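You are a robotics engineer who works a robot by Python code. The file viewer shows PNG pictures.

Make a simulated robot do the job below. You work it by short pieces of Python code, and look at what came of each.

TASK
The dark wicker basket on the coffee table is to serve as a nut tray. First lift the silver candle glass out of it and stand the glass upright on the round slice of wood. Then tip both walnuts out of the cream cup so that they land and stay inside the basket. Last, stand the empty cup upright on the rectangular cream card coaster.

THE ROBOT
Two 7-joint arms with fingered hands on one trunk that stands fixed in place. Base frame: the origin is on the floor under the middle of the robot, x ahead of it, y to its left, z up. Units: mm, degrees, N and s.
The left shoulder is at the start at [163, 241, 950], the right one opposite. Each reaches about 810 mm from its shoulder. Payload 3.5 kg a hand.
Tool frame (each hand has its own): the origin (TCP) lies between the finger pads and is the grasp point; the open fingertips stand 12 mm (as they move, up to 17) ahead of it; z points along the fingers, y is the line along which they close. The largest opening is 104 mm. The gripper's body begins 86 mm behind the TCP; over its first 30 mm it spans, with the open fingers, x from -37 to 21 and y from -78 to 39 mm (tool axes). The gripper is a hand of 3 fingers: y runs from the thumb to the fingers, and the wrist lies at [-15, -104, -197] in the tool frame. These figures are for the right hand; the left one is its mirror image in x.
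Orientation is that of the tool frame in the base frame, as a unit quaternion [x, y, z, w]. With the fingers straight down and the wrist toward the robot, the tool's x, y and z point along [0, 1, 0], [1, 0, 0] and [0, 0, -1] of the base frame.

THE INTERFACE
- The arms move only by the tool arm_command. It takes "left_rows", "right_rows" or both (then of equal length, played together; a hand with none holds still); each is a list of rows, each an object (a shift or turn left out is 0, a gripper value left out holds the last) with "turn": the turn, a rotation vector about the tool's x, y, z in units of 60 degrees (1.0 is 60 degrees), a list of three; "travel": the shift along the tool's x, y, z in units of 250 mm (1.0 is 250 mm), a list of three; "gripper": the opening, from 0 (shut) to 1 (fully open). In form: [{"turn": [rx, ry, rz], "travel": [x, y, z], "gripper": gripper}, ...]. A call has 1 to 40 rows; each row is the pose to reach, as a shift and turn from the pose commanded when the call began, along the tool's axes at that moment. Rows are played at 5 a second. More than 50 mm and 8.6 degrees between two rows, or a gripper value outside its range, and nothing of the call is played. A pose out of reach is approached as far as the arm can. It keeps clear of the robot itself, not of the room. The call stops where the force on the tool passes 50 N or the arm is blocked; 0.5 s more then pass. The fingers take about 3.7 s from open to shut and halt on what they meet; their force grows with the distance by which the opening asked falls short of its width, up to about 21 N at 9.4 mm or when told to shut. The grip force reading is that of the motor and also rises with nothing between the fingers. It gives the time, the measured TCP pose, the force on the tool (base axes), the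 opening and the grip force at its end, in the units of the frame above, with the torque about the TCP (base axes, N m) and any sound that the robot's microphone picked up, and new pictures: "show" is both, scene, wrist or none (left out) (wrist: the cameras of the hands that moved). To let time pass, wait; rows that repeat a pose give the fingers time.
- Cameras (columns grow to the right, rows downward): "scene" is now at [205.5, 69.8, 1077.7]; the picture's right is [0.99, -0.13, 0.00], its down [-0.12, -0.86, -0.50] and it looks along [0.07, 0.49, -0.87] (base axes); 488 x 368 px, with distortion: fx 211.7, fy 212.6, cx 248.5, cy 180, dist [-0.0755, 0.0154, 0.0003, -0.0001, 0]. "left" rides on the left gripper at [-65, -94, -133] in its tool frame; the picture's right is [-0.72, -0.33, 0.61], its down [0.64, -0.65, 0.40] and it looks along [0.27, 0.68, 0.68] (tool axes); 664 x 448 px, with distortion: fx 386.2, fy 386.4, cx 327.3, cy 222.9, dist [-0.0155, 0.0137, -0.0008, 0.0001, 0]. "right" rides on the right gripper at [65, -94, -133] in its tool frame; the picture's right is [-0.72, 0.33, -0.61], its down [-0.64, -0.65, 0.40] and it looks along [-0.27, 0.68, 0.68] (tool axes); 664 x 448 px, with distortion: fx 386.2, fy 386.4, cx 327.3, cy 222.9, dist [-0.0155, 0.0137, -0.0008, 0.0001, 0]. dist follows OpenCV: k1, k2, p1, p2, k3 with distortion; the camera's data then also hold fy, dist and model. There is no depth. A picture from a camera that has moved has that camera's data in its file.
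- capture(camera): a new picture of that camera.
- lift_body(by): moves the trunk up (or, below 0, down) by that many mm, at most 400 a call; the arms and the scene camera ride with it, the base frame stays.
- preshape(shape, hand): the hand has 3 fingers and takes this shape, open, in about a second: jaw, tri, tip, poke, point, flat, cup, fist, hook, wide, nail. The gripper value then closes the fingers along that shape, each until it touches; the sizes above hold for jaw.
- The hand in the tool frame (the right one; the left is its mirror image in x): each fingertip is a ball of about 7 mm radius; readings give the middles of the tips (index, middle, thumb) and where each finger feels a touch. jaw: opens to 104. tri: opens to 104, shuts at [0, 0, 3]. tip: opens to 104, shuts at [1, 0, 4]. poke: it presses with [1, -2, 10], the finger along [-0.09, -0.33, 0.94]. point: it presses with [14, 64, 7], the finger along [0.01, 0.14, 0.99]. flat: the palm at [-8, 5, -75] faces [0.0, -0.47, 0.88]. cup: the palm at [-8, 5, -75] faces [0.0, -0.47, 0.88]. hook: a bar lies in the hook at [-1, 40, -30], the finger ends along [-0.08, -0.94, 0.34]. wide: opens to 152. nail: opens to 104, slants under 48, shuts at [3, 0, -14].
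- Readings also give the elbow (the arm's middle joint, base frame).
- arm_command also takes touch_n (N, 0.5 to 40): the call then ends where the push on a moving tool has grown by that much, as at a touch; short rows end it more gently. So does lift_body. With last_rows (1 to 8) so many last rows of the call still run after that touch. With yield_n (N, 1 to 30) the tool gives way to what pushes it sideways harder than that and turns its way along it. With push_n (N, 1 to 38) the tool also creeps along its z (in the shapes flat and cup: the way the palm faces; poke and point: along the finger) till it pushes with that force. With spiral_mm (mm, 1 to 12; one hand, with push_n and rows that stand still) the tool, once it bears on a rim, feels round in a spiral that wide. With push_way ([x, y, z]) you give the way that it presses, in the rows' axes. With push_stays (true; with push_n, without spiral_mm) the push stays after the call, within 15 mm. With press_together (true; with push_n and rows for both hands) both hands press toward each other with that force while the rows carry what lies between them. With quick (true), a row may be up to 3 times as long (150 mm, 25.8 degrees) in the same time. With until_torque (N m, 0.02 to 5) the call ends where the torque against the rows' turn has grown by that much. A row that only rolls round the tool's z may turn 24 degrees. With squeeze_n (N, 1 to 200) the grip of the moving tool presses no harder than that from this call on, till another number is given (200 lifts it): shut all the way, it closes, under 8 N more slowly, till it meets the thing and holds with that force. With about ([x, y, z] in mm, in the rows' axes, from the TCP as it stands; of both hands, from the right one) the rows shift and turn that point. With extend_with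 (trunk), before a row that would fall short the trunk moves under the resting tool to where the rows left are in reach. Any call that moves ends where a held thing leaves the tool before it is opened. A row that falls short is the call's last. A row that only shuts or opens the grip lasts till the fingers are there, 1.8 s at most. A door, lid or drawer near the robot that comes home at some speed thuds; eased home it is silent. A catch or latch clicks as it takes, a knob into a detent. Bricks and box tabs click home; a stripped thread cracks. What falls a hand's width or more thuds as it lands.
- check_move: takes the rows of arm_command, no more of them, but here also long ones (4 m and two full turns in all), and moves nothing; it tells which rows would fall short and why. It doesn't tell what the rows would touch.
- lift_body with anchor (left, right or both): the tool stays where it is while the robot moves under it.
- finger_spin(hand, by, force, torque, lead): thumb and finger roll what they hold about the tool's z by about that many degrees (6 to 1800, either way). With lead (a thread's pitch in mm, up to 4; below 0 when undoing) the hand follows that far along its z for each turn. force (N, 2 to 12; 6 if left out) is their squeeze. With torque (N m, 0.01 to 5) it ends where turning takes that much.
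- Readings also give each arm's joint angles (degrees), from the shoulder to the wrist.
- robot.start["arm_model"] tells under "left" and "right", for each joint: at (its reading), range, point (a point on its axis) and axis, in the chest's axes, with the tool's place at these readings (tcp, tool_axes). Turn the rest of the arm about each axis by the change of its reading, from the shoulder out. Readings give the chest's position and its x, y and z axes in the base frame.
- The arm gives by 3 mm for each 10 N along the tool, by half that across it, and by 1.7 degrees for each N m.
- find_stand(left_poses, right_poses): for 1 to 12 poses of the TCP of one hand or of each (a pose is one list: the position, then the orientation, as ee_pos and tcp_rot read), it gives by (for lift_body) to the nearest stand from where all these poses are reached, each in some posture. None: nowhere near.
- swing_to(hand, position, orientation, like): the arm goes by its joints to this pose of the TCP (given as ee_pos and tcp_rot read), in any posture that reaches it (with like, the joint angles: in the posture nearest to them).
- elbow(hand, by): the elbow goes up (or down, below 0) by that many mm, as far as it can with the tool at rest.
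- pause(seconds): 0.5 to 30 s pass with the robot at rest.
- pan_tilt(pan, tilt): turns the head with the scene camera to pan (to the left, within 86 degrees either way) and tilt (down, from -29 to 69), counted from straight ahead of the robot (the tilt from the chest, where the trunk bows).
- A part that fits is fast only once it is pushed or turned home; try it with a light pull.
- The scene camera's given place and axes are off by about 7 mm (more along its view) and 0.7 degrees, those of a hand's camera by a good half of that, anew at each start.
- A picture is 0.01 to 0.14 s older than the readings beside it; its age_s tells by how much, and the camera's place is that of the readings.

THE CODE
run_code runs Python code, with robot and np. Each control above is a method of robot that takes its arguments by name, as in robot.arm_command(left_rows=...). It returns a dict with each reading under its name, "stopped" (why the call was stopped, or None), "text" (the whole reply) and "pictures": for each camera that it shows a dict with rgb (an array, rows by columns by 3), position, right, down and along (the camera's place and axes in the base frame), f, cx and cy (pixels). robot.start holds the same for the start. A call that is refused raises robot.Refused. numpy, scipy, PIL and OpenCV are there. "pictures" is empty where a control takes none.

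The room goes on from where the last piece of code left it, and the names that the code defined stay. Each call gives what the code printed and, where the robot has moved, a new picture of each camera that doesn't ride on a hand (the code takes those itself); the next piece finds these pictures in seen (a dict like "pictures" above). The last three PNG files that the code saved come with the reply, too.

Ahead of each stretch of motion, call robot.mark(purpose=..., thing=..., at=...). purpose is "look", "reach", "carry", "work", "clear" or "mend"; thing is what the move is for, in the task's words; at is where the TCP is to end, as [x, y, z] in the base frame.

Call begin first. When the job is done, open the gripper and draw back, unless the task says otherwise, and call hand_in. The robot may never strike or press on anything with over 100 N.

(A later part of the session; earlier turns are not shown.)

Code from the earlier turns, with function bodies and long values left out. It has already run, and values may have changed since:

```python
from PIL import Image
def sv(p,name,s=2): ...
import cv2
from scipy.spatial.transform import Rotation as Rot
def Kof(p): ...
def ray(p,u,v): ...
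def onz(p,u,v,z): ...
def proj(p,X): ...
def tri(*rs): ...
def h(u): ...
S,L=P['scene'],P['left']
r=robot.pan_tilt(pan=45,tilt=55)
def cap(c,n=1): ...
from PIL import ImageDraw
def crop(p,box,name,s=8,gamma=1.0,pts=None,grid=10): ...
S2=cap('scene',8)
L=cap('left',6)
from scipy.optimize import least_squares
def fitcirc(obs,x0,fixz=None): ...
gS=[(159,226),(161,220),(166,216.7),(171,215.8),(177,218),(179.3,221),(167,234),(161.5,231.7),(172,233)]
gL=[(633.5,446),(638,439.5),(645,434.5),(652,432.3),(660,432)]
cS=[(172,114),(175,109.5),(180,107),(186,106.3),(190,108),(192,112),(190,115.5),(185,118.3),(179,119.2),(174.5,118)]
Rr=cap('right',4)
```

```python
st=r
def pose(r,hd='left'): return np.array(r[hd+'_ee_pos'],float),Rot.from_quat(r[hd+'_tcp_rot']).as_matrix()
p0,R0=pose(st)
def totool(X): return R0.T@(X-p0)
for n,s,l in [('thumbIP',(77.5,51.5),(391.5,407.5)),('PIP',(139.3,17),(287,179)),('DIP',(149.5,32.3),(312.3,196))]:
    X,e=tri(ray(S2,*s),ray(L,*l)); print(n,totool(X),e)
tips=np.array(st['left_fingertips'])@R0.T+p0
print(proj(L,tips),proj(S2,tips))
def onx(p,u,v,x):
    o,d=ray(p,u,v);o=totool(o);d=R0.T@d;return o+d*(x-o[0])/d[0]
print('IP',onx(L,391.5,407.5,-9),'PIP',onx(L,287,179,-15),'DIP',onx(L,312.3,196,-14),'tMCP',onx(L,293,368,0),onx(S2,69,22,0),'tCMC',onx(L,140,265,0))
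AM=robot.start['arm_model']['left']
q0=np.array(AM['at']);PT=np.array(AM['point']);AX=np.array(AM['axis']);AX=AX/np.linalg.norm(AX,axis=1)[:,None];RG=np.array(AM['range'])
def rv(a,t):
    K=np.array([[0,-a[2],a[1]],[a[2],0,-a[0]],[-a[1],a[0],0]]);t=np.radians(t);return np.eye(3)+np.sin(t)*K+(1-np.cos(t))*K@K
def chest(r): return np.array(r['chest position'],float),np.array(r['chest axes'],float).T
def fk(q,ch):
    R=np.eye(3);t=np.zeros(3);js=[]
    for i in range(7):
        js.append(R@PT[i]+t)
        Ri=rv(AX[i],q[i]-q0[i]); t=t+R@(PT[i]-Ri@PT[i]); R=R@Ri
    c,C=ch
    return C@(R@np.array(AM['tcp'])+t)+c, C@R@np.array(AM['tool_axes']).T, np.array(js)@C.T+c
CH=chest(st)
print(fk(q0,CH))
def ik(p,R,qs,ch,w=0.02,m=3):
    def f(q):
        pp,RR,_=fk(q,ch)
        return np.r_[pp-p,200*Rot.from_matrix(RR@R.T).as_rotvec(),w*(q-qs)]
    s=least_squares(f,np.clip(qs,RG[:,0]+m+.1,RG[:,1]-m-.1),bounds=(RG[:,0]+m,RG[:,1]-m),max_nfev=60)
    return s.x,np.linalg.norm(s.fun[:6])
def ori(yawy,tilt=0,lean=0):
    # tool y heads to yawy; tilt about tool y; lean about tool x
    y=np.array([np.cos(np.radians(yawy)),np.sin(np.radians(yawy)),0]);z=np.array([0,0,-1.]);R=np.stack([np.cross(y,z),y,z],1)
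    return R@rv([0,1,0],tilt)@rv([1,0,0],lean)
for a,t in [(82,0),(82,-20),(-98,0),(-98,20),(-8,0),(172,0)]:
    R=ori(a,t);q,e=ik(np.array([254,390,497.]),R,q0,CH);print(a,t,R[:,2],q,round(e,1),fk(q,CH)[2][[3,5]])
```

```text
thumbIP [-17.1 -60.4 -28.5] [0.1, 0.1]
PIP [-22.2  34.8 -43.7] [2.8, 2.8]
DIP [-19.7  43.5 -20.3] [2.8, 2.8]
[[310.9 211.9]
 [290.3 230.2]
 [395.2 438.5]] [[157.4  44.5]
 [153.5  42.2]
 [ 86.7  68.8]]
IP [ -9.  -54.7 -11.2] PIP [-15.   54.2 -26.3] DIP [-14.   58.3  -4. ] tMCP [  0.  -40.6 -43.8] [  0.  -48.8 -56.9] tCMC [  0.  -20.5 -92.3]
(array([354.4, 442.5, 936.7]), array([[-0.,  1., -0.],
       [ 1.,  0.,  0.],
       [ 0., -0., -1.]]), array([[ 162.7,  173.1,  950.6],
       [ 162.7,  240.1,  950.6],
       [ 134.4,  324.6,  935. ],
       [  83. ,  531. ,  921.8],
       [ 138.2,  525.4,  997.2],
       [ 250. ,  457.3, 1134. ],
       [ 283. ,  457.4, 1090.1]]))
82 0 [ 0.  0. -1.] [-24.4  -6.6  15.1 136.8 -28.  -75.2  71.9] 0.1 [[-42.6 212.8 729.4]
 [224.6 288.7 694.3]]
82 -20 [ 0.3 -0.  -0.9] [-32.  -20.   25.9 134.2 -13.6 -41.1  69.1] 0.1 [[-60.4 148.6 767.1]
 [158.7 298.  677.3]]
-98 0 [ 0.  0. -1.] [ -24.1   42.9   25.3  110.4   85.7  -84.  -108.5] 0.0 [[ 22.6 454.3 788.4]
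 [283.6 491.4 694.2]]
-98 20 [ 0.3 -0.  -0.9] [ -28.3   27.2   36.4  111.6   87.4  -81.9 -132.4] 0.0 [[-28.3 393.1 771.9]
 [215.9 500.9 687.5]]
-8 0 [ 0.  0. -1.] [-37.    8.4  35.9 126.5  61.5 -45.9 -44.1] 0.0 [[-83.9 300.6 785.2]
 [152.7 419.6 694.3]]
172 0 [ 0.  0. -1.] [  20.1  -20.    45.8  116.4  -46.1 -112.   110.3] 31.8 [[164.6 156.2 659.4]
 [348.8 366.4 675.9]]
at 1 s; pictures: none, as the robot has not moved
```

```python
def ortho(p,z,c,half=120,s=4,gamma=.6,circ=(),lines=()):
    n=int(2*half*s); xs=c[0]-half+(np.arange(n)+.5)/s; ys=c[1]+half-(np.arange(n)+.5)/s
    X,Y=np.meshgrid(xs,ys); W=np.stack([X,Y,np.full_like(X,z)],-1)-np.array(p['position'])
    x=W@np.array(p['right']);y=W@np.array(p['down']);d=W@np.array(p['along']);x/=d;y/=d
    k=p['dist'];r2=x*x+y*y;g=1+k[0]*r2+k[1]*r2*r2
    u=p['f']*(x*g+2*k[2]*x*y+k[3]*(r2+2*x*x))+p['cx'];v=p['fy']*(y*g+k[2]*(r2+2*y*y)+2*k[3]*x*y)+p['cy']
    u[d<=0]=-10
    a=cv2.remap(np.asarray(p['rgb'],np.float32),u.astype(np.float32),v.astype(np.float32),cv2.INTER_CUBIC)
    im=Image.fromarray((255*(a.clip(0,255)/255)**gamma).astype(np.uint8));dr=ImageDraw.Draw(im)
    tx=lambda x,y:((x-c[0]+half)*s,(c[1]+half-y)*s)
    for gx in range(int(-(-(c[0]-half)//20)*20),int(c[0]+half),20):
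        dr.text((tx(gx,0)[0]+2,2),str(gx),fill='yellow')
        for gy in range(int(-(-(c[1]-half)//20)*20),int(c[1]+half),20):
            a,b=tx(gx,gy);dr.ellipse([a-1,b-1,a+1,b+1],fill='yellow');dr.text((2,b),str(gy),fill='yellow')
    for (x,y,r_) in circ:
        a,b=tx(x,y);dr.ellipse([a-r_*s,b-r_*s,a+r_*s,b+r_*s],outline='red')
    for l in lines: dr.line([tx(*q[:2]) for q in l],fill='cyan')
    return im
def side(ims,name):
    W=sum(i.width for i in ims);o=Image.new('RGB',(W,max(i.height for i in ims)));x=0
    for i in ims:o.paste(i,(x,0));x+=i.width
    o.save(name)
side([ortho(L,545,(265,390),80,4,circ=[(252.3,390,32)]),ortho(L,513,(265,390),80,4,circ=[(252.3,390,32)])],'a.png')
ortho(S2,545,(205,400),140,4,circ=[(257,390,31)]).save('b.png')
```

```text
at 1 s; pictures: a.png, b.png
```

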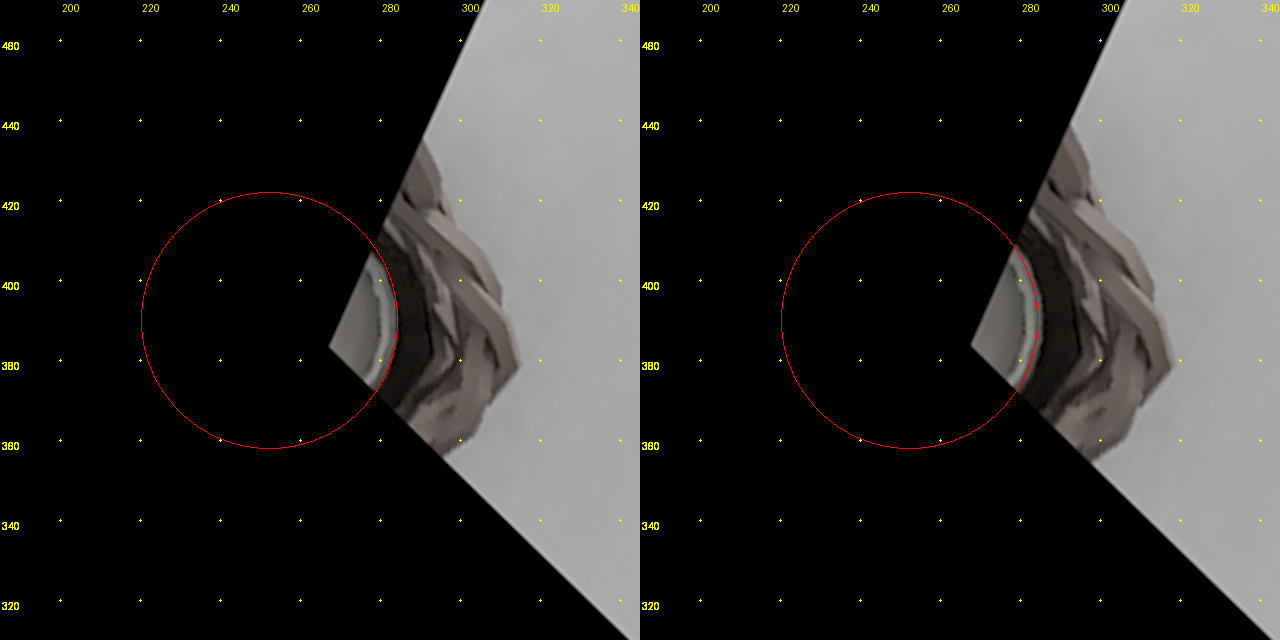

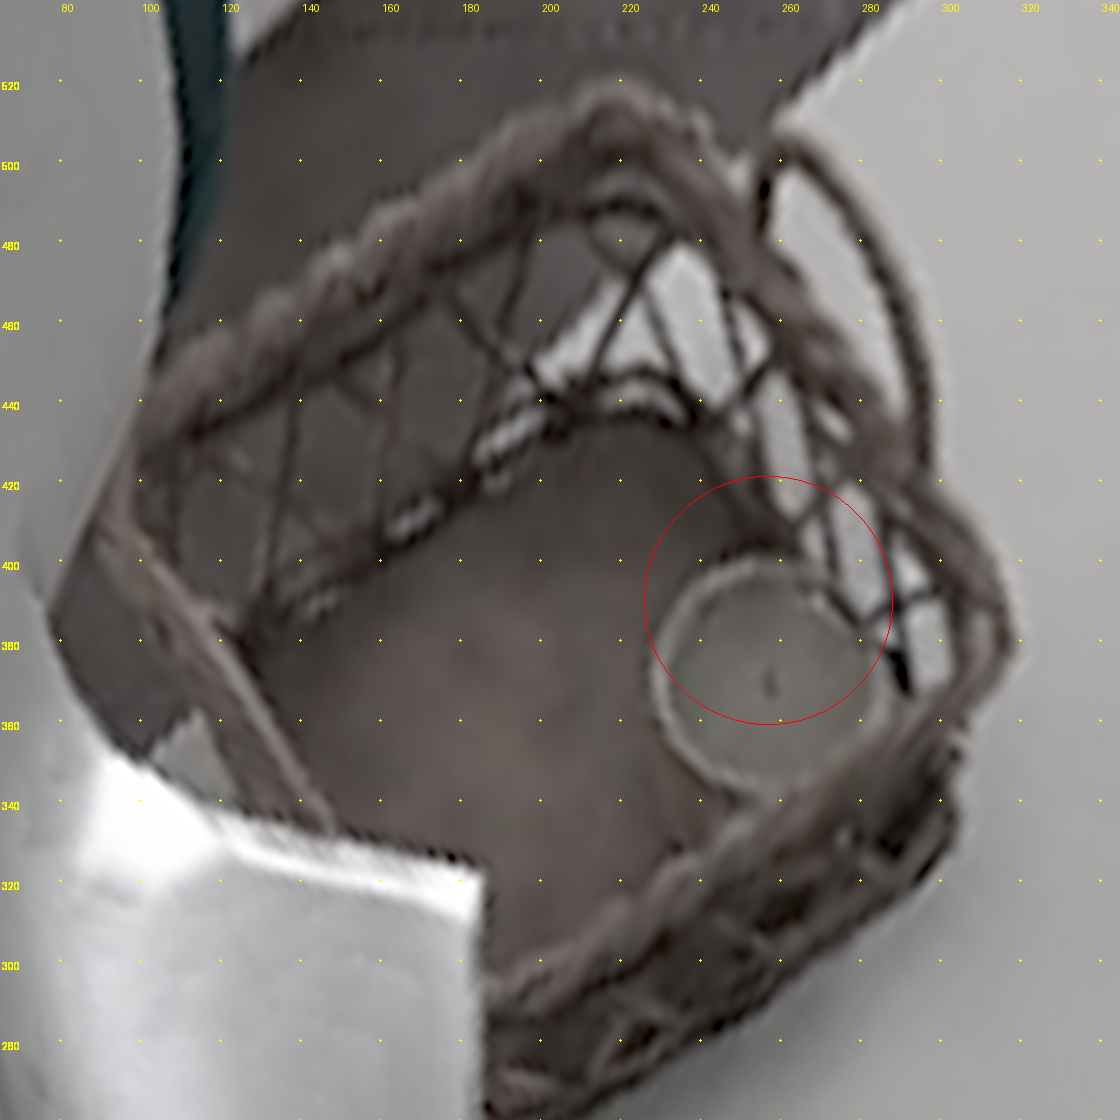

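```python
from scipy.spatial.transform import Slerp, RotationSpline
from scipy.interpolate import PchipInterpolator
def torows(poses,base=None):
    p,R=base if base is not None else pose(st)
    rows=[]
    for w in poses:
        row={'travel':(R.T@(np.array(w[0],float)-p)/250).tolist(),'turn':(np.degrees(Rot.from_matrix(R.T@w[1]).as_rotvec())/60).tolist()}
        if len(w)>2 and w[2] is not None: row['gripper']=float(np.clip(w[2],0,1))
        rows.append(row)
    return rows
def retime(ps,Rs,v,w,g=None,ramp=3):
    ds=np.maximum(np.linalg.norm(np.diff(ps,axis=0),axis=1)/v,np.degrees((Rs[:-1].inv()*Rs[1:]).magnitude())/w)
    s=np.r_[0,np.cumsum(ds+1e-9)]; n=int(np.ceil(s[-1]+ramp-1))
    sp=np.array([min(1,(i+1)/ramp,(n-i)/ramp) for i in range(n)]); t=np.minimum(np.cumsum(sp)/sp.sum()*s[-1],s[-1])
    P_=np.stack([np.interp(t,s,ps[:,k]) for k in range(3)],1); R_=Slerp(s,Rs)(t).as_matrix()
    G=[None]*n if g is None else np.interp(t,s,g)
    return [(P_[i],R_[i],G[i]) for i in range(n)]
def path(wps,v=35,w=7,g=None,start=None,ramp=3):
    W=[start if start is not None else pose(st)]+list(wps)
    ps=np.array([x[0] for x in W],float);Rs=Rot.from_matrix([x[1] for x in W])
    d=np.maximum(np.linalg.norm(np.diff(ps,axis=0),axis=1)/v,np.degrees((Rs[:-1].inv()*Rs[1:]).magnitude())/w)
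    t=np.r_[0,np.cumsum(d+1e-6)];tt=np.linspace(0,t[-1],300)
    pp=PchipInterpolator(t,ps)(tt); RR=Slerp(t,Rs)(tt)
    out=retime(pp,RR,v,w,ramp=ramp)
    return [(a,b,g) for a,b,_ in out]
def brief(r):
    print('stopped',r['stopped'],'t',r['time'])
    print('\n'.join(l for l in r['text'].split('\n') if not l.startswith(('right_','time','head','left_shape'))))
def run(poses,**kw):
    global st
    st=robot.arm_command(left_rows=torows(poses),**kw); brief(st); return st
def chk(poses):
    r=robot.check_move(left_rows=torows(poses)); print(r['text'])
Rg=ori(82,-30); G=np.array([250,391,495.]); zg=Rg[:,2]
pa=path([(G-zg*170+[25,0,10],ori(70,-26)),(G-zg*100,Rg),(G,Rg)])
print(len(pa)); chk(pa)
q=q0.copy()
for w in pa:
    q,e=ik(w[0],w[1],q,CH);print(w[0],q,round(e,1),fk(q,CH)[2][3])
for yaw,t in[(105,-45),(105,-60),(105,-30),(120,-50)]:
    print(yaw,t,robot.find_stand(left_poses=[[570,770,500]+Rot.from_matrix(ori(yaw,t)).as_quat().tolist()])['text'])
```

```text
18
left hand would fall short: row 4, 5, 6, 7, 8, 9, 10, 11, 12, 13, 14, 15, 16, 17, 18 (row 4: joint 4 at its end (1 is at the shoulder); short by 23.0 mm and 5.0 degrees; another posture of the arm reaches the last pose; with extend_with the robot looks for a place from which the rows are in reach)
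left fingertips at the last pose, as now bent (base frame): [[265.0, 446.0, 495.0], [251.0, 449.0, 486.0], [243.0, 331.0, 493.0]]
[345.3 441.8 930.4] [ -37.    66.4  117.2  132.2  105.2 -102.5   22.8] 0.0 [ 71.3 526.7 914.2]
[326.8 438.9 917.4] [ -35.5   60.8  117.4  136.5  105.8 -102.2   25.3] 0.0 [ 48.5 515.8 897.9]
[300.5 434.4 896.1] [ -33.8   52.   117.6  141.   106.7 -101.7   27.1] 4.4 [ 15.8 493.4 872.8]
[276.6 430.1 872.8] [-38.3  41.1 118.3 141.  108.8 -96.6  23.7] 21.3 [-29.7 457.5 863.8]
[255.8 426.  848.2] [-53.7  24.  115.7 141.  113.8 -78.6  13.7] 35.2 [-98.8 386.2 905. ]
[238.  422.1 822.5] [-63.   11.  106.3 141.  118.1 -64.8   3.5] 45.7 [-128.1  324.6  941.9]
[223.2 418.4 795.8] [-63.    2.9  96.9 141.  117.3 -59.5  -1.9] 52.4 [-136.8  283.7  936.7]
[211.2 414.9 768.2] [-63.   -4.2  87.  141.  115.3 -53.8  -6.4] 55.6 [-139.6  246.6  931.6]
[202.1 411.6 739.7] [-63.  -10.   77.  141.  112.  -47.3  -9.4] 55.4 [-138.3  215.1  926.7]
[195.7 408.4 710.6] [-63.  -14.4  67.  141.  107.1 -40.  -10.1] 52.3 [-134.8  190.5  922.1]
[192.  405.5 680.9] [-63.  -17.2  57.1 141.   99.5 -31.9  -7. ] 46.7 [-131.2  173.9  918. ]
[190.8 402.7 650.5] [-60.6 -20.   49.3 141.   85.2 -26.    3. ] 38.9 [-124.8  157.3  902.9]
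[193.9 400.3 616.5] [-59.4 -20.   38.6 141.   55.  -17.2  28.3] 26.6 [-122.   153.7  893.4]
[200.2 398.1 583. ] [-55.5 -20.   31.  141.   12.5 -18.7  66.8] 11.4 [-116.   150.8  872.3]
[211.3 395.6 550.9] [-49.5 -20.   28.8 139.1   2.6 -23.8  71.5] 0.0 [-105.8  149.9  843. ]
[228.7 393.3 521.6] [-42.7 -20.   27.9 134.1  -1.9 -24.4  71.6] 0.0 [-91.1 149.5 812.1]
[242.6 391.8 503.6] [-38.2 -20.   27.5 130.9  -4.7 -24.9  71.7] 0.0 [-79.3 149.3 792.5]
[250. 391. 495.] [-36.  -20.   27.4 129.2  -6.1 -25.2  71.7] 0.0 [-73.  149.3 783.1]
105 -45 by: None
105 -60 by: None
105 -30 by: None
120 -50 by: None
at 1 s; pictures: scene
```

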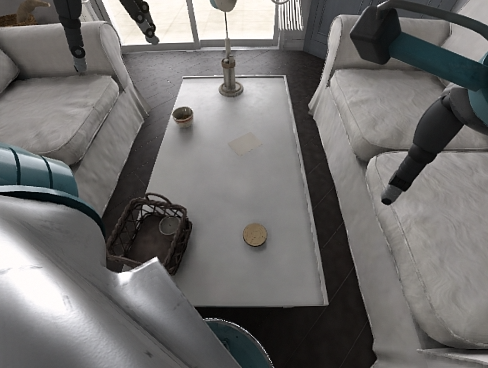

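```python
def q4(R): return Rot.from_matrix(R).as_quat().tolist()
sh=np.array([163,240,950.])
for yaw in (30,60,90,120):
    for t in (-15,-35,-55,-75):
        for ln in (0,20):
            R=ori(yaw,t,-ln);p=np.array([570,770,505.]);w=p+R@[15,-104,-197]
            print(yaw,t,ln,R[:,2].round(2),round(np.linalg.norm(w-sh)),robot.find_stand(left_poses=[p.tolist()+q4(R)])['text'])
chk([(np.array([570,770,505.]),ori(105,-50))])
```

```text
30 -15 0 [ 0.1 -0.2 -1. ] 658 by: None
30 -15 20 [ 0.4 -0.  -0.9] 627 by: None
30 -35 0 [ 0.3 -0.5 -0.8] 703 by: None
30 -35 20 [ 0.6 -0.3 -0.8] 663 by: None
30 -55 0 [ 0.4 -0.7 -0.6] 750 by: None
30 -55 20 [ 0.7 -0.5 -0.5] 702 by: None
30 -75 0 [ 0.5 -0.8 -0.3] 795 by: None
30 -75 20 [ 0.8 -0.6 -0.2] 738 by: None
60 -15 0 [ 0.2 -0.1 -1. ] 616 by: None
60 -15 20 [ 0.4  0.2 -0.9] 584 by: None
60 -35 0 [ 0.5 -0.3 -0.8] 631 by: None
60 -35 20 [ 0.6  0.  -0.8] 598 by: None
60 -55 0 [ 0.7 -0.4 -0.6] 661 by: None
60 -55 20 [ 0.8 -0.1 -0.5] 622 by: None
60 -75 0 [ 0.8 -0.5 -0.3] 700 by: None
60 -75 20 [ 1.  -0.2 -0.2] 654 by: None
90 -15 0 [ 0.3 -0.  -1. ] 604 by: None
90 -15 20 [ 0.2  0.3 -0.9] 592 by: None
90 -35 0 [ 0.6 -0.  -0.8] 588 by: None
90 -35 20 [ 0.5  0.3 -0.8] 582 by: None
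90 -55 0 [ 0.8 -0.  -0.6] 597 by: None
90 -55 20 [ 0.8  0.3 -0.5] 589 by: None
90 -75 0 [ 1.  -0.  -0.3] 627 by: None
90 -75 20 [ 0.9  0.3 -0.2] 614 by: None
120 -15 0 [ 0.2  0.1 -1. ] 628 by: None
120 -15 20 [ 0.   0.4 -0.9] 647 by: None
120 -35 0 [ 0.5  0.3 -0.8] 592 by: None
120 -35 20 [ 0.3  0.6 -0.8] 623 by: None
120 -55 0 [ 0.7  0.4 -0.6] 585 by: None
120 -55 20 [ 0.5  0.7 -0.5] 619 by: None
120 -75 0 [ 0.8  0.5 -0.3] 607 by: None
120 -75 20 [ 0.6  0.8 -0.2] 637 by: None
every row is in reach
left fingertips at the last pose, as now bent (base frame): [[561.0, 827.0, 507.0], [551.0, 825.0, 493.0], [587.0, 712.0, 503.0]]
at 1 s; pictures: scene
```

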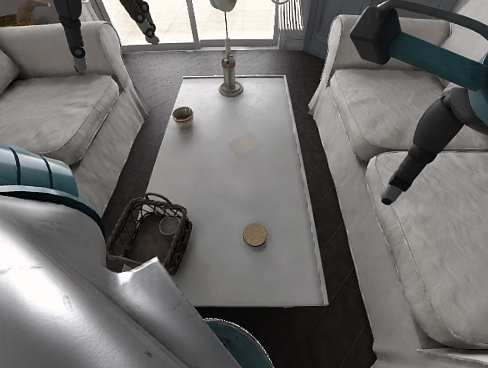

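```python
def ok(poses):
    return robot.check_move(left_rows=torows(poses))['text'].split('\n')[0]
for yaw,t in [(105,-50),(105,-35),(105,-65),(90,-45),(120,-45)]:
    for d in (0,15,30,45):
        print(yaw,t,d,ok([(np.array([570+.61*d,770+.79*d,505.]),ori(yaw,t))])[:200])
for yaw,t in [(-98,15),(-98,20),(-98,28)]:
    R=ori(yaw,t);z=R[:,2]
    pa=path([(G-z*100,R),(G,R),(G-z*30+[-10,0,100],R),(np.array([426,205,600.]),ori(-50,t)),(np.array([426,205,505.]),ori(-50,t))],v=50,w=10)
    print(yaw,t,len(pa),ok(pa))
for yaw,t in [(82,-10),(82,-20),(82,-30)]:
    R=ori(yaw,t);z=R[:,2]
    print(robot.find_stand(left_poses=[(G-z*100).tolist()+q4(R),G.tolist()+q4(R),(G+[0,0,120]).tolist()+q4(R)])['text'])
```

```text
105 -50 0 every row is in reach
105 -50 15 left hand would fall short: row 1 (row 1: the arm is stretched; short by 8.0 mm and 2.0 degrees; the last pose is in reach with the trunk moved by -50.0 mm; with extend_with the robot looks for a plac
105 -50 30 left hand would fall short: row 1 (row 1: the arm is stretched; short by 21.0 mm and 4.0 degrees; the last pose is in reach with the trunk moved by -50.0 mm; with extend_with the robot looks for a pla
105 -50 45 left hand would fall short: row 1 (row 1: the arm is stretched; short by 35.0 mm and 7.0 degrees; the last pose is in reach with the trunk moved by -50.0 mm; with extend_with the robot looks for a pla
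105 -35 0 every row is in reach
105 -35 15 left hand would fall short: row 1 (row 1: the arm is stretched; short by 14.0 mm and 3.0 degrees; the last pose is in reach with the trunk moved by -50.0 mm; with extend_with the robot looks for a pla
105 -35 30 left hand would fall short: row 1 (row 1: the arm is stretched; short by 28.0 mm and 5.0 degrees; the last pose is in reach with the trunk moved by -50.0 mm; with extend_with the robot looks for a pla
105 -35 45 left hand would fall short: row 1 (row 1: the arm is stretched; short by 41.0 mm and 7.0 degrees; no clear posture reaches the last pose from here; with extend_with the robot looks for a place from wh
105 -65 0 left hand would fall short: row 1 (row 1: the arm is stretched; short by 8.0 mm and 2.0 degrees; the last pose is in reach with the trunk moved by -50.0 mm; with extend_with the robot looks for a plac
105 -65 15 left hand would fall short: row 1 (row 1: the arm is stretched; short by 20.0 mm and 4.0 degrees; the last pose is in reach with the trunk moved by -50.0 mm; with extend_with the robot looks for a pla
105 -65 30 left hand would fall short: row 1 (row 1: the arm is stretched; short by 33.0 mm and 7.0 degrees; the last pose is in reach with the trunk moved by -50.0 mm; with extend_with the robot looks for a pla
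105 -65 45 left hand would fall short: row 1 (row 1: the arm is stretched; short by 49.0 mm and 9.0 degrees; no clear posture reaches the last pose from here; with extend_with the robot looks for a place from wh
90 -45 0 left hand would fall short: row 1 (row 1: the arm is stretched; short by 9.0 mm and 2.0 degrees; the last pose is in reach with the trunk moved by -50.0 mm; with extend_with the robot looks for a plac
90 -45 15 left hand would fall short: row 1 (row 1: the arm is stretched; short by 23.0 mm and 4.0 degrees; the last pose is in reach with the trunk moved by -50.0 mm; with extend_with the robot looks for a pla
90 -45 30 left hand would fall short: row 1 (row 1: the arm is stretched; short by 39.0 mm and 6.0 degrees; the last pose is in reach with the trunk moved by -50.0 mm; with extend_with the robot looks for a pla
90 -45 45 left hand would fall short: row 1 (row 1: the arm is stretched; short by 54.0 mm and 9.0 degrees; no clear posture reaches the last pose from here; with extend_with the robot looks for a place from wh
120 -45 0 every row is in reach
120 -45 15 left hand would fall short: row 1 (row 1: the arm is stretched; short by 10.0 mm and 2.0 degrees; the last pose is in reach with the trunk moved by -50.0 mm; with extend_with the robot looks for a pla
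120 -45 30 left hand would fall short: row 1 (row 1: the arm is stretched; short by 22.0 mm and 4.0 degrees; the last pose is in reach with the trunk moved by -50.0 mm; with extend_with the robot looks for a pla
120 -45 45 left hand would fall short: row 1 (row 1: the arm is stretched; short by 34.0 mm and 7.0 degrees; the last pose is in reach with the trunk moved by -50.0 mm; with extend_with the robot looks for a pla
-98 15 25 left hand would fall short: row 19, 20, 21, 22 (row 19: joint 4 at its end (1 is at the shoulder); short by 25.0 mm and 3.0 degrees; another posture of the arm reaches the last pose; with extend_with the robot looks for a place from which the rows are in reach)
-98 20 25 left hand would fall short: row 19, 20, 21, 22, 23 (row 19: joint 4 at its end (1 is at the shoulder); short by 38.0 mm and 5.0 degrees; another posture of the arm reaches the last pose; with extend_with the robot looks for a place from which the rows are in reach)
-98 28 25 left hand would fall short: row 19, 20, 21, 22, 23, 24 (row 19: joint 4 at its end (1 is at the shoulder); short by 48.0 mm and 6.0 degrees; another posture of the arm reaches the last pose; with extend_with the robot looks for a place from which the rows are in reach)
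by: 100.0
by: 100.0
by: 100.0
at 1 s; pictures: scene
```

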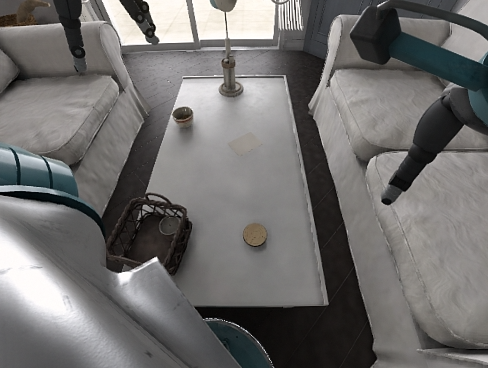

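```python
robot.mark(purpose="reach",thing="silver candle glass",at=G.tolist())
st=robot.lift_body(by=100,anchor='left'); brief(st); CH=chest(st)
S3=cap('scene',6); sv(S3,'scene.png',3)
Rg=ori(82,-28); zg=Rg[:,2]
for mid in ([345,470,800],[320,470,790],[300,470,780]):
    pa=path([(np.array(mid,float),ori(35,-12)),(G-zg*100,Rg),(G,Rg)])
    print(len(pa),ok(pa))
q=np.array(st['left_joint angles'])
for w in pa:
    q,e=ik(w[0],w[1],q,CH);print(w[0],q,round(e,1),fk(q,CH)[2][3])
```

```text
stopped None t 3.7
left_ee_pos: [354.9, 443.3, 936.4]
left_tcp_rot: [0.707, 0.707, 0.001, -0.001]
left_contact_force: [0.3, -0.1, 0.1]
left_ft_torque: [0.03, -0.03, 0.0]
left_grip_width: 103.7
left_finger_force: 0.1
left_fingertips: [[-6.2, 57.7, 3.1], [10.5, 59.1, 4.1], [0.7, -59.6, 1.9]]
left_joint angles: [-45.7, 61.7, 91.8, 137.0, 88.5, -83.1, 18.8]
left_elbow: [16.1, 521.3, 996.2]
trunk travel left (down, up): [-153.0, 601.0]
chest position: [98.2, 0.9, 1059.3]
chest axes: [[0.9617, 0.0, -0.2741], [0.0, 1.0, 0.0], [0.2741, 0.0, 0.9617]]
19 left hand would fall short: row 9, 10 (row 9: joint 4 at its end (1 is at the shoulder); short by 11.0 mm and 2.0 degrees; another posture of the arm reaches the last pose; with extend_with the robot looks for a place from which the rows are in reach)
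18 left hand would fall short: row 9, 10 (row 9: joint 4 at its end (1 is at the shoulder); short by 35.0 mm and 6.0 degrees; another posture of the arm reaches the last pose; with extend_with the robot looks for a place from which the rows are in reach)
18 left hand would fall short: row 13 (row 13: the arm would meet the robot's body; short by 26.0 mm and 6.0 degrees; another posture of the arm reaches the last pose; with extend_with the robot looks for a place from which the rows are in reach)
[352.  446.8 926.8] [-46.1  59.6  90.3 137.8  86.6 -81.6  19.8] 0.0 [  4.6 516.1 994. ]
[346.1 453.  907.5] [-46.7  55.6  87.2 139.1  83.  -78.9  21.8] 0.0 [-12.1 506.5 985.1]
[336.7 460.3 878.9] [-47.3  49.9  82.  140.8  77.1 -75.   25.1] 0.0 [-34.6 490.6 972.6]
[326.9 465.3 850.6] [-46.1  44.7  76.  141.   71.7 -72.4  27.7] 3.3 [-51.2 473.5 956.3]
[316.7 468.4 822.5] [-42.7  38.8  69.6 141.   65.7 -71.7  29.5] 5.9 [-63.6 451.3 931.5]
[305.9 469.8 794.7] [-37.7  31.4  63.9 141.   59.3 -72.7  29.9] 7.0 [-71.5 420.5 898.8]
[294.3 469.3 767.3] [-31.9  21.6  59.9 141.   52.5 -74.   27.8] 7.6 [-74.1 375.3 861. ]
[279.6 463.4 740.7] [-25.5   8.3  59.  141.   46.6 -74.8  21.3] 9.7 [-66.4 309.3 822.7]
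[262.8 453.1 714.5] [-19.4  -6.3  61.3 141.   42.1 -73.8  12.7] 10.2 [-46.  233.3 798.8]
[245.6 440.2 688.8] [-15.4 -19.5  64.2 141.   39.  -69.4   5.7] 6.9 [-24.1 164.9 797. ]
[229.5 426.5 663. ] [-31.2 -20.   49.4 140.6  31.1 -51.5  22. ] 0.0 [-83.1 158.7 842.3]
[216.  413.6 636.8] [-39.  -20.   39.6 136.9  21.4 -38.8  36.1] 0.0 [-106.7  155.4  869. ]
[206.8 403.3 609.9] [-41.8 -20.   32.7 132.1   8.4 -30.5  52.2] 0.0 [-113.7  152.8  879.1]
[203.5 397.4 581.8] [-40.9 -20.   28.7 126.3  -6.  -26.   69.4] 0.0 [-109.9  151.1  875. ]
[212.4 393.9 550. ] [-36.2 -20.   28.7 119.2 -10.1 -22.9  70.9] 0.0 [-94.3 151.1 856.8]
[229.8 391.8 521.6] [-30.2 -20.   29.5 112.6 -13.9 -21.1  71.8] 0.0 [-73.1 151.5 836.1]
[243.2 391.1 503.8] [-26.  -20.   30.5 108.  -16.1 -20.   72. ] 0.0 [-56.9 151.8 822.8]
[250. 391. 495.] [-23.9 -20.   31.1 105.7 -17.1 -19.3  71.9] 0.0 [-48.3 152.1 816.4]
at 4 s; pictures: scene, scene.png
```

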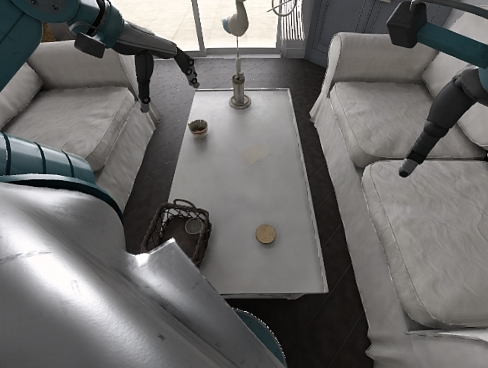

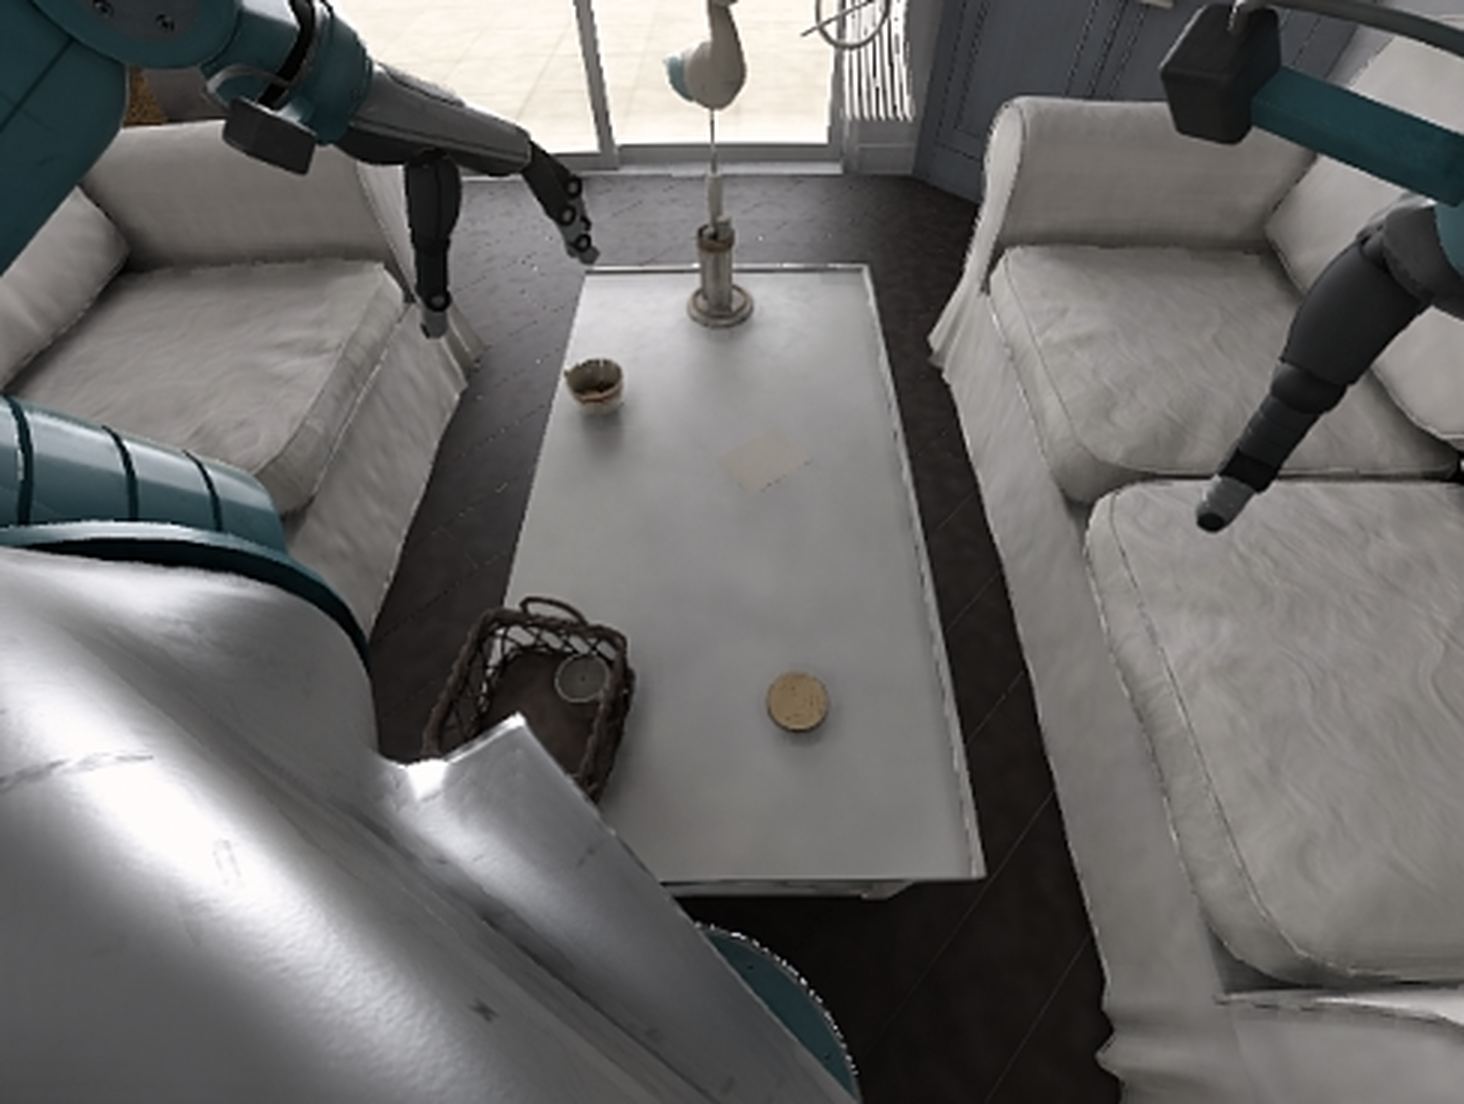

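```python
CAMp=np.array([-65,-94,-133.]);CAMR=np.array([[-0.72,-0.33,0.61],[0.64,-0.65,0.40],[0.27,0.68,0.68]])
def vcam(p,R):
    d=dict(L);d['position']=p+R@CAMp;d['right'],d['down'],d['along']=[R@a for a in CAMR];return d
gl=np.array([254,390,513.])
for mid,o in (([290,450,690],(30,-10)),([270,440,670],(40,-14)),([300,460,720],(20,-8)),([260,440,680],(25,-10))):
    m=(np.array(mid,float),ori(*o))
    pa=path([m,(G-zg*100,Rg),(G,Rg)])
    v=vcam(*m)
    print(len(pa),ok(pa),v['position'],proj(v,gl))
v=vcam(G-zg*100,Rg);print(v['position'],proj(v,gl))
```

```text
21 left hand would fall short: row 15 (row 15: the arm would meet the robot's body; short by 6.0 mm and 2.0 degrees; another posture of the arm reaches the last pose; with extend_with the robot looks for a place from which the rows are in reach) [229.1 367.6 832.3] [[533.6 442. ]]
20 left hand would fall short: row 5, 15 (row 5: joint 4 at its end (1 is at the shoulder); short by 35.0 mm and 5.0 degrees; another posture of the arm reaches the last pose; with extend_with the robot looks for a place from which the rows are in reach) [217.8 355.9 814.8] [[490.3 425.2]]
21 left hand would fall short: row 15 (row 15: the arm would meet the robot's body; short by 8.0 mm and 3.0 degrees; another posture of the arm reaches the last pose; with extend_with the robot looks for a place from which the rows are in reach) [227.4 384.8 860.8] [[573.7 438.9]]
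22 left hand would fall short: row 15 (row 15: the arm would meet the robot's body; short by 4.0 mm and 2.0 degrees; another posture of the arm reaches the last pose; with extend_with the robot looks for a place from which the rows are in reach) [192.1 363.2 822.3] [[509.2 383. ]]
[185.4 305.2 731.2] [[437.1 325.9]]
at 4 s; pictures: scene
```

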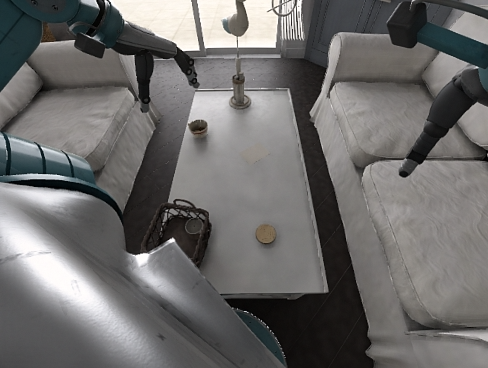

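```python
for mid,o,yaw,t,back in (([255,440,680],(25,-10),82,-24,85),([250,430,670],(20,-10),82,-28,85),([245,425,660],(20,-10),82,-28,85),([245,425,660],(20,-18),82,-28,85),([245,425,660],(20,-10),92,-28,85),([245,425,660],(20,-10),92,-20,85)):
    m=(np.array(mid,float),ori(*o));R=ori(yaw,t);z=R[:,2]
    pa=path([m]);pa+=path([(G-z*back,R)],start=m);pa+=path([(G,R)],start=(G-z*back,R))
    v=vcam(*m)
    print(len(pa),ok(pa),v['position'],proj(v,gl))
```

```text
26 left hand would fall short: row 4, 5 (row 4: joint 4 at its end (1 is at the shoulder); short by 23.0 mm and 2.0 degrees; another posture of the arm reaches the last pose; with extend_with the robot looks for a place from which the rows are in reach) [187.1 363.2 822.3] [[507.6 375.5]]
28 left hand would fall short: row 5, 6, 20 (row 5: joint 4 at its end (1 is at the shoulder); short by 33.0 mm and 3.0 degrees; another posture of the arm reaches the last pose; with extend_with the robot looks for a place from which the rows are in reach) [175.7 359.4 812.3] [[487.2 361. ]]
28 left hand would fall short: row 4, 5, 6, 7, 19 (row 4: joint 4 at its end (1 is at the shoulder); short by 22.0 mm and 2.0 degrees; another posture of the arm reaches the last pose; with extend_with the robot looks for a place from which the rows are in reach) [170.7 354.4 802.3] [[475.4 351.5]]
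27 left hand would fall short: row 18 (row 18: the arm would meet the robot's body; short by 8.0 mm and 5.0 degrees; another posture of the arm reaches the last pose; with extend_with the robot looks for a place from which the rows are in reach) [163.8 373.4 806.6] [[451.  367.7]]
29 left hand would fall short: row 4, 5, 6, 7, 18 (row 4: joint 4 at its end (1 is at the shoulder); short by 22.0 mm and 2.0 degrees; another posture of the arm reaches the last pose; with extend_with the robot looks for a place from which the rows are in reach) [170.7 354.4 802.3] [[475.4 351.5]]
29 left hand would fall short: row 4, 5, 6, 7 (row 4: joint 4 at its end (1 is at the shoulder); short by 22.0 mm and 2.0 degrees; another posture of the arm reaches the last pose; with extend_with the robot looks for a place from which the rows are in reach) [170.7 354.4 802.3] [[475.4 351.5]]
at 4 s; pictures: scene
```

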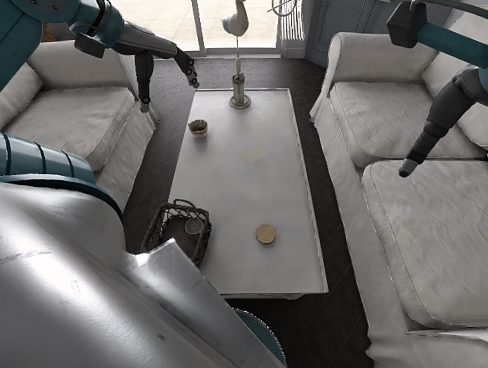

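```python
m=(np.array([250,432,665.]),ori(24,-15))
pa=path([(np.array([330,455,815.]),ori(8,-8)),m],g=0.76)
t=ok(pa);print(len(pa),t)
if t.startswith('every'):
    run(pa); CH=chest(st)
    L1=cap('left',6); crop(L1,(0,0,664,448),'a.png',2,0.7,grid=50); crop(L1,(370,248,620,448),'b.png',5,0.6)
```

```text
11 every row is in reach
stopped None t 6.4
left_ee_pos: [249.0, 431.0, 664.5]
left_tcp_rot: [0.54, 0.832, -0.073, 0.11]
left_contact_force: [0.5, 0.8, -0.2]
left_ft_torque: [-0.01, 0.01, 0.02]
left_grip_width: 79.7
left_finger_force: 0.1
left_fingertips: [[-6.3, 47.2, 4.2], [11.1, 46.1, 4.3], [-0.1, -46.7, 2.9]]
left_joint angles: [-47.1, 15.8, 44.1, 131.9, 57.8, -45.0, 4.8]
left_elbow: [-127.2, 340.6, 906.4]
left joints allow a turn about the tool's z of: [220.0, -80.0]
trunk travel left (down, up): [-153.0, 601.0]
chest position: [97.9, -0.8, 1058.7]
chest axes: [[0.9614, 0.0, -0.2753], [0.0, 1.0, 0.0], [0.2753, 0.0, 0.9614]]
at 6 s; pictures: scene, a.png, b.png
```

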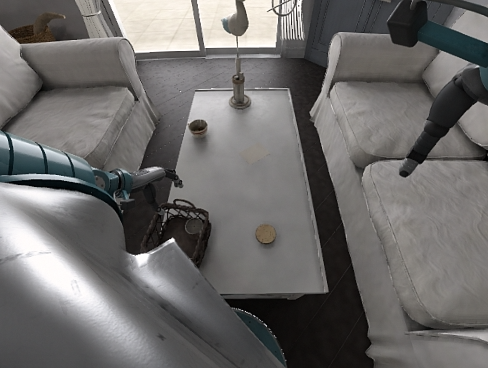

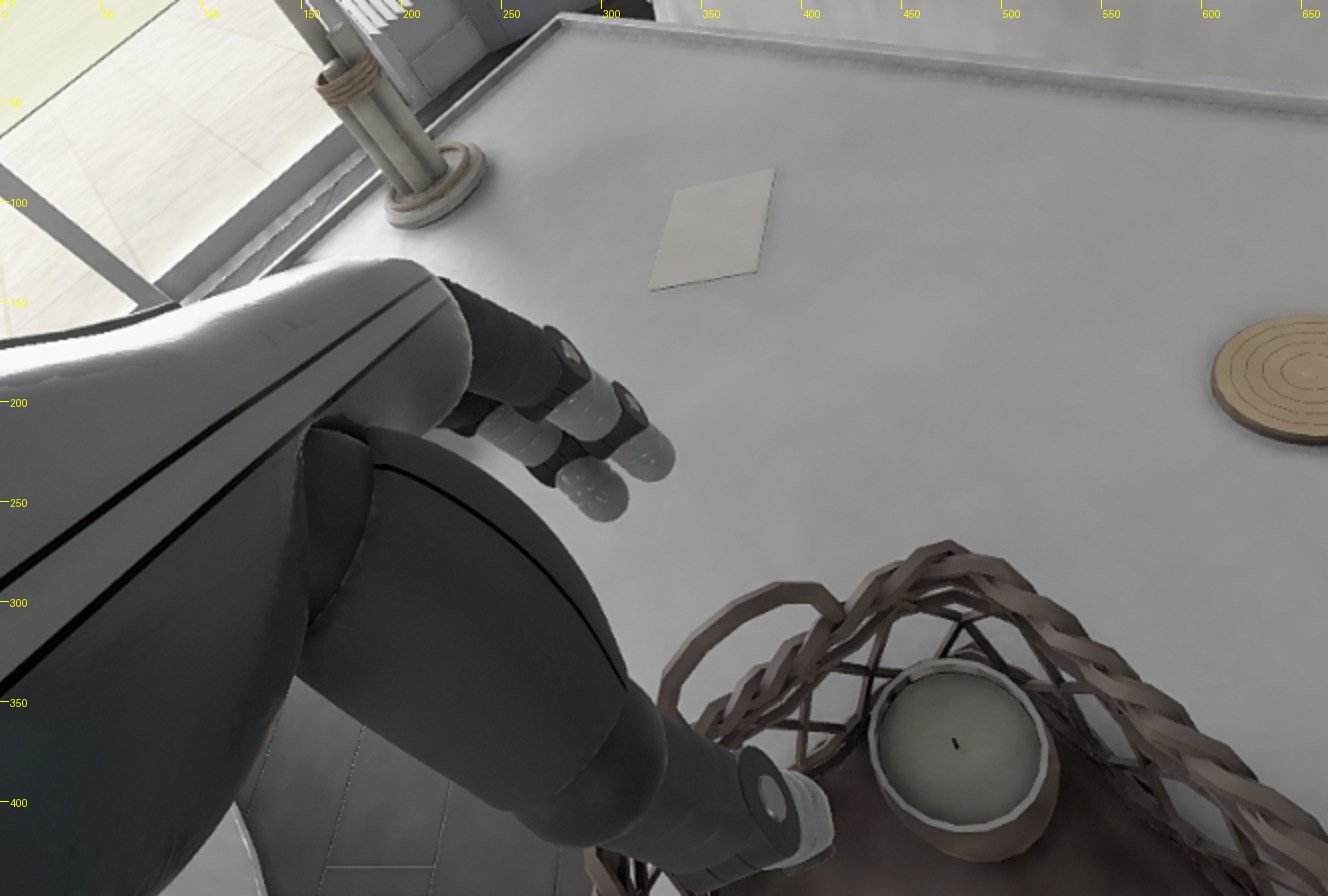

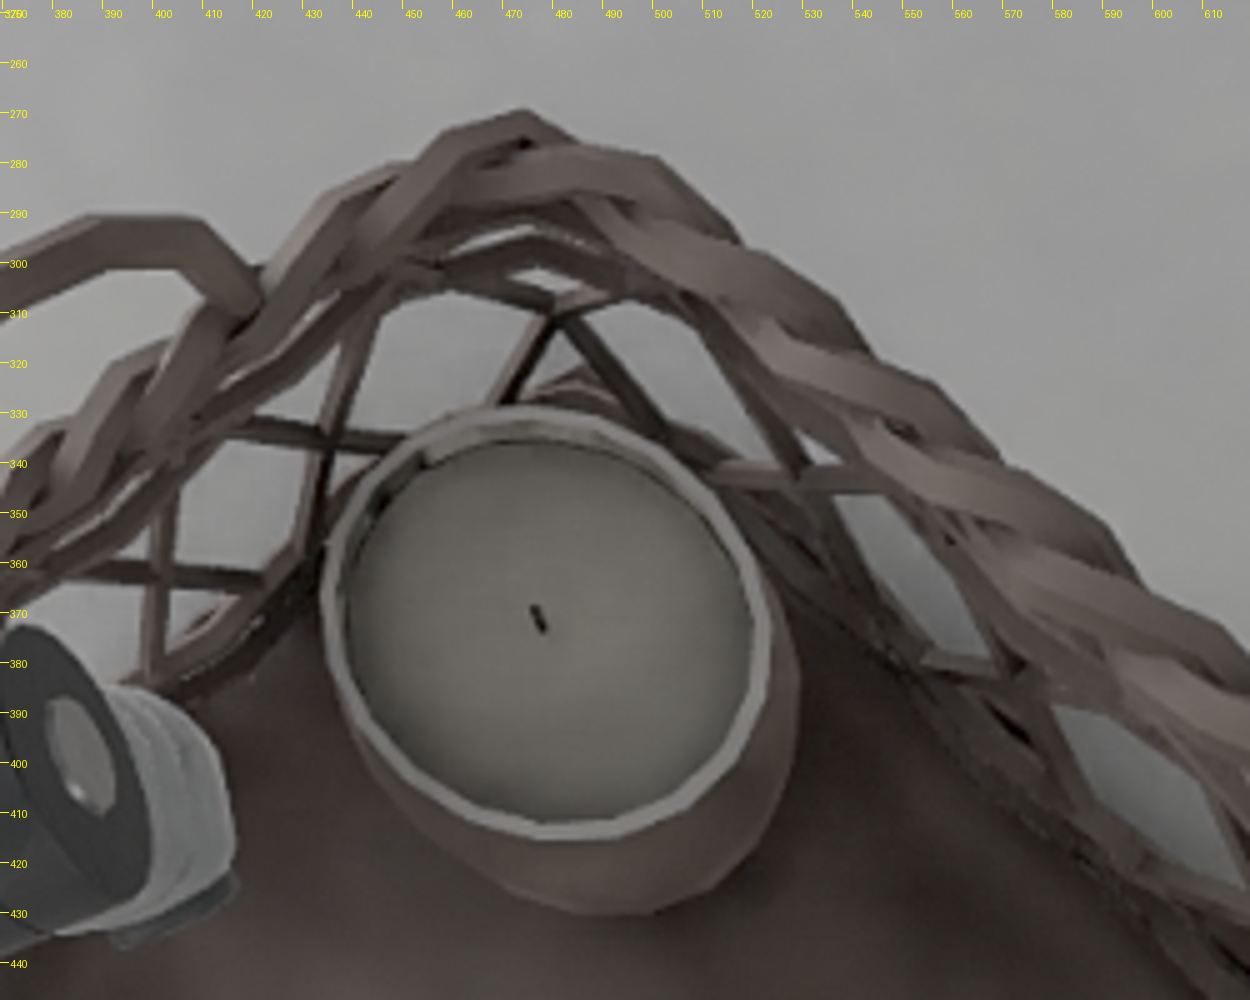

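```python
st1=st
def corr(p,x):
    A=np.array([p['right'],p['down'],p['along']],float).T
    A2=A@Rot.from_rotvec(np.radians(x[3:6])).as_matrix()
    d=dict(p);d['position']=np.array(p['position'])+A@x[:3];d['right'],d['down'],d['along']=A2.T;return d
V={'S':S,'S2':S2,'S3':S3,'L':L,'L1':L1}
d2=lambda u,v:(h(u),h(v)); d3=lambda u,v:((u+.5)/3-.5,(v+.5)/3-.5)
F={
'c0':{'S':d2(681,274),'S2':(227,143),'S3':d3(718,460),'L':d2(796,589),'L1':d2(649,290)},
'c1':{'S':d2(739,276),'S2':(250,131.3),'S3':d3(777,427),'L':d2(758,491),'L1':d2(676,191)},
'c2':{'S':d2(751,314),'S2':(262.6,143.6),'S3':d3(811,461),'L':d2(833,446),'L1':d2(775,168)},
'c3':{'S':d2(689,313),'S2':(239,156),'S3':d3(751,494),'L':d2(877,542),'L1':d2(757,271)},
'wood':{'S':d2(637,468),'S2':(254.7,234),'S3':d3(798,701),'L1':d2(1308,371)},
'wick':{'S2':(169.4,224.4),'S3':d3(583,679),'L1':(477.3,371.3)},
'bc':{'L':(624,395.5),'L1':(474.5,269.5)},
'bh':{'L':(628,402),'L1':(474.5,276)},
'tc':{'S':d2(887,197),'S2':d3(858,227),'S3':d3(868,265),'L1':d2(561,14)},
'tn':{'S2':d3(985,913),'S3':d3(985,877)},
}
KN=[]
def addtips(k,r,px):
    p,R=pose(r)
    for t,x in zip(r['left_fingertips'],px):
        if x is not None: KN.append((k,p+R@np.array(t),x))
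addtips('L',robot.start,[(316,211.5),(295,231.8),None]);addtips('L1',st1,[d2(649,456),d2(603,496),None])
addtips('S2',robot.start,[None,None,(80.3,66.5)]);addtips('S3',robot.start,[None,None,d3(433,325)])
def ba():
    global XS,XL,PTS,C
    names=list(F);x0=np.r_[np.zeros(12),np.concatenate([tri(*[ray(V[k],*u) for k,u in F[n].items()])[0] for n in names])]
    def f(x):
        C={k:corr(p,x[:6] if k[0]=='S' else x[6:12]) for k,p in V.items()}
        r=[x[:6]/[4,4,7,.5,.5,.5],x[6:12]/[2.3,2.3,4,.3,.3,.3]]
        for i,n in enumerate(names):
            for k,u in F[n].items(): r.append((proj(C[k],x[12+3*i:15+3*i])[0]-u)/.7)
        for k,X,u in KN: r.append((proj(C[k],X)[0]-u)/1.2)
        return np.concatenate(r)
    s=least_squares(f,x0,loss='soft_l1');x=s.x;XS,XL=x[:6],x[6:12]
    PTS={n:x[12+3*i:15+3*i] for i,n in enumerate(names)}
    C={k:corr(p,XS if k[0]=='S' else XL) for k,p in V.items()}
    print(np.round(XS,2).tolist(),np.round(XL,2).tolist(),'rms',np.sqrt(np.mean(s.fun**2)),'max',abs(s.fun).max());print(PTS)
ba()
rimL1=[(433.7,366),(437,350),(445,338),(457,331),(472,328.6),(488,330),(503,336),(515,346),(522,359),(524,375),(521,391),(512,405),(501,412),(487,415.5),(471,414.5),(457,409),(446,398),(437,383)]
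print(fitcirc([(C['L1'],rimL1)],[254,390,513,32],PTS['wick'][2]))
zr=PTS['bh'][2]; gc=PTS['wick']
side([ortho(C['L1'],zr,(250,390),85,4,circ=[(*gc[:2],32)]),ortho(C['L'],zr,(250,390),85,4,circ=[(*gc[:2],32)])],'a.png')
```

```text
[2.12, -2.0, 9.83, -0.38, -0.25, 0.2] [-3.29, 0.41, 1.38, 0.27, 0.05, -0.54] rms 0.47791244101616065 max 1.810859853143602
{'c0': array([628.1, 561.5, 447.2]), 'c1': array([744.4, 544. , 447.9]), 'c2': array([728.2, 455.8, 449. ]), 'c3': array([616. , 475. , 445.9]), 'wood': array([432.3, 211.9, 451. ]), 'wick': array([259.8, 389.1, 509.1]), 'bc': array([319.4, 377. , 548.2]), 'bh': array([313.2, 378. , 550.2]), 'tc': array([1200.7,  720.8,  455.5]), 'tn': array([437.1, -65.6, 420.6])}
(array([261.6, 389.1, 513. ,  30.6]), array([-0.2,  0.2,  0.6,  0. , -0.8, -0.4,  0.3,  0.9,  0.4, -0.5, -0.5,
       -0.1, -0.1, -0. ,  0.3,  0.7, -0.3, -0.4]))
at 6 s; pictures: a.png
```

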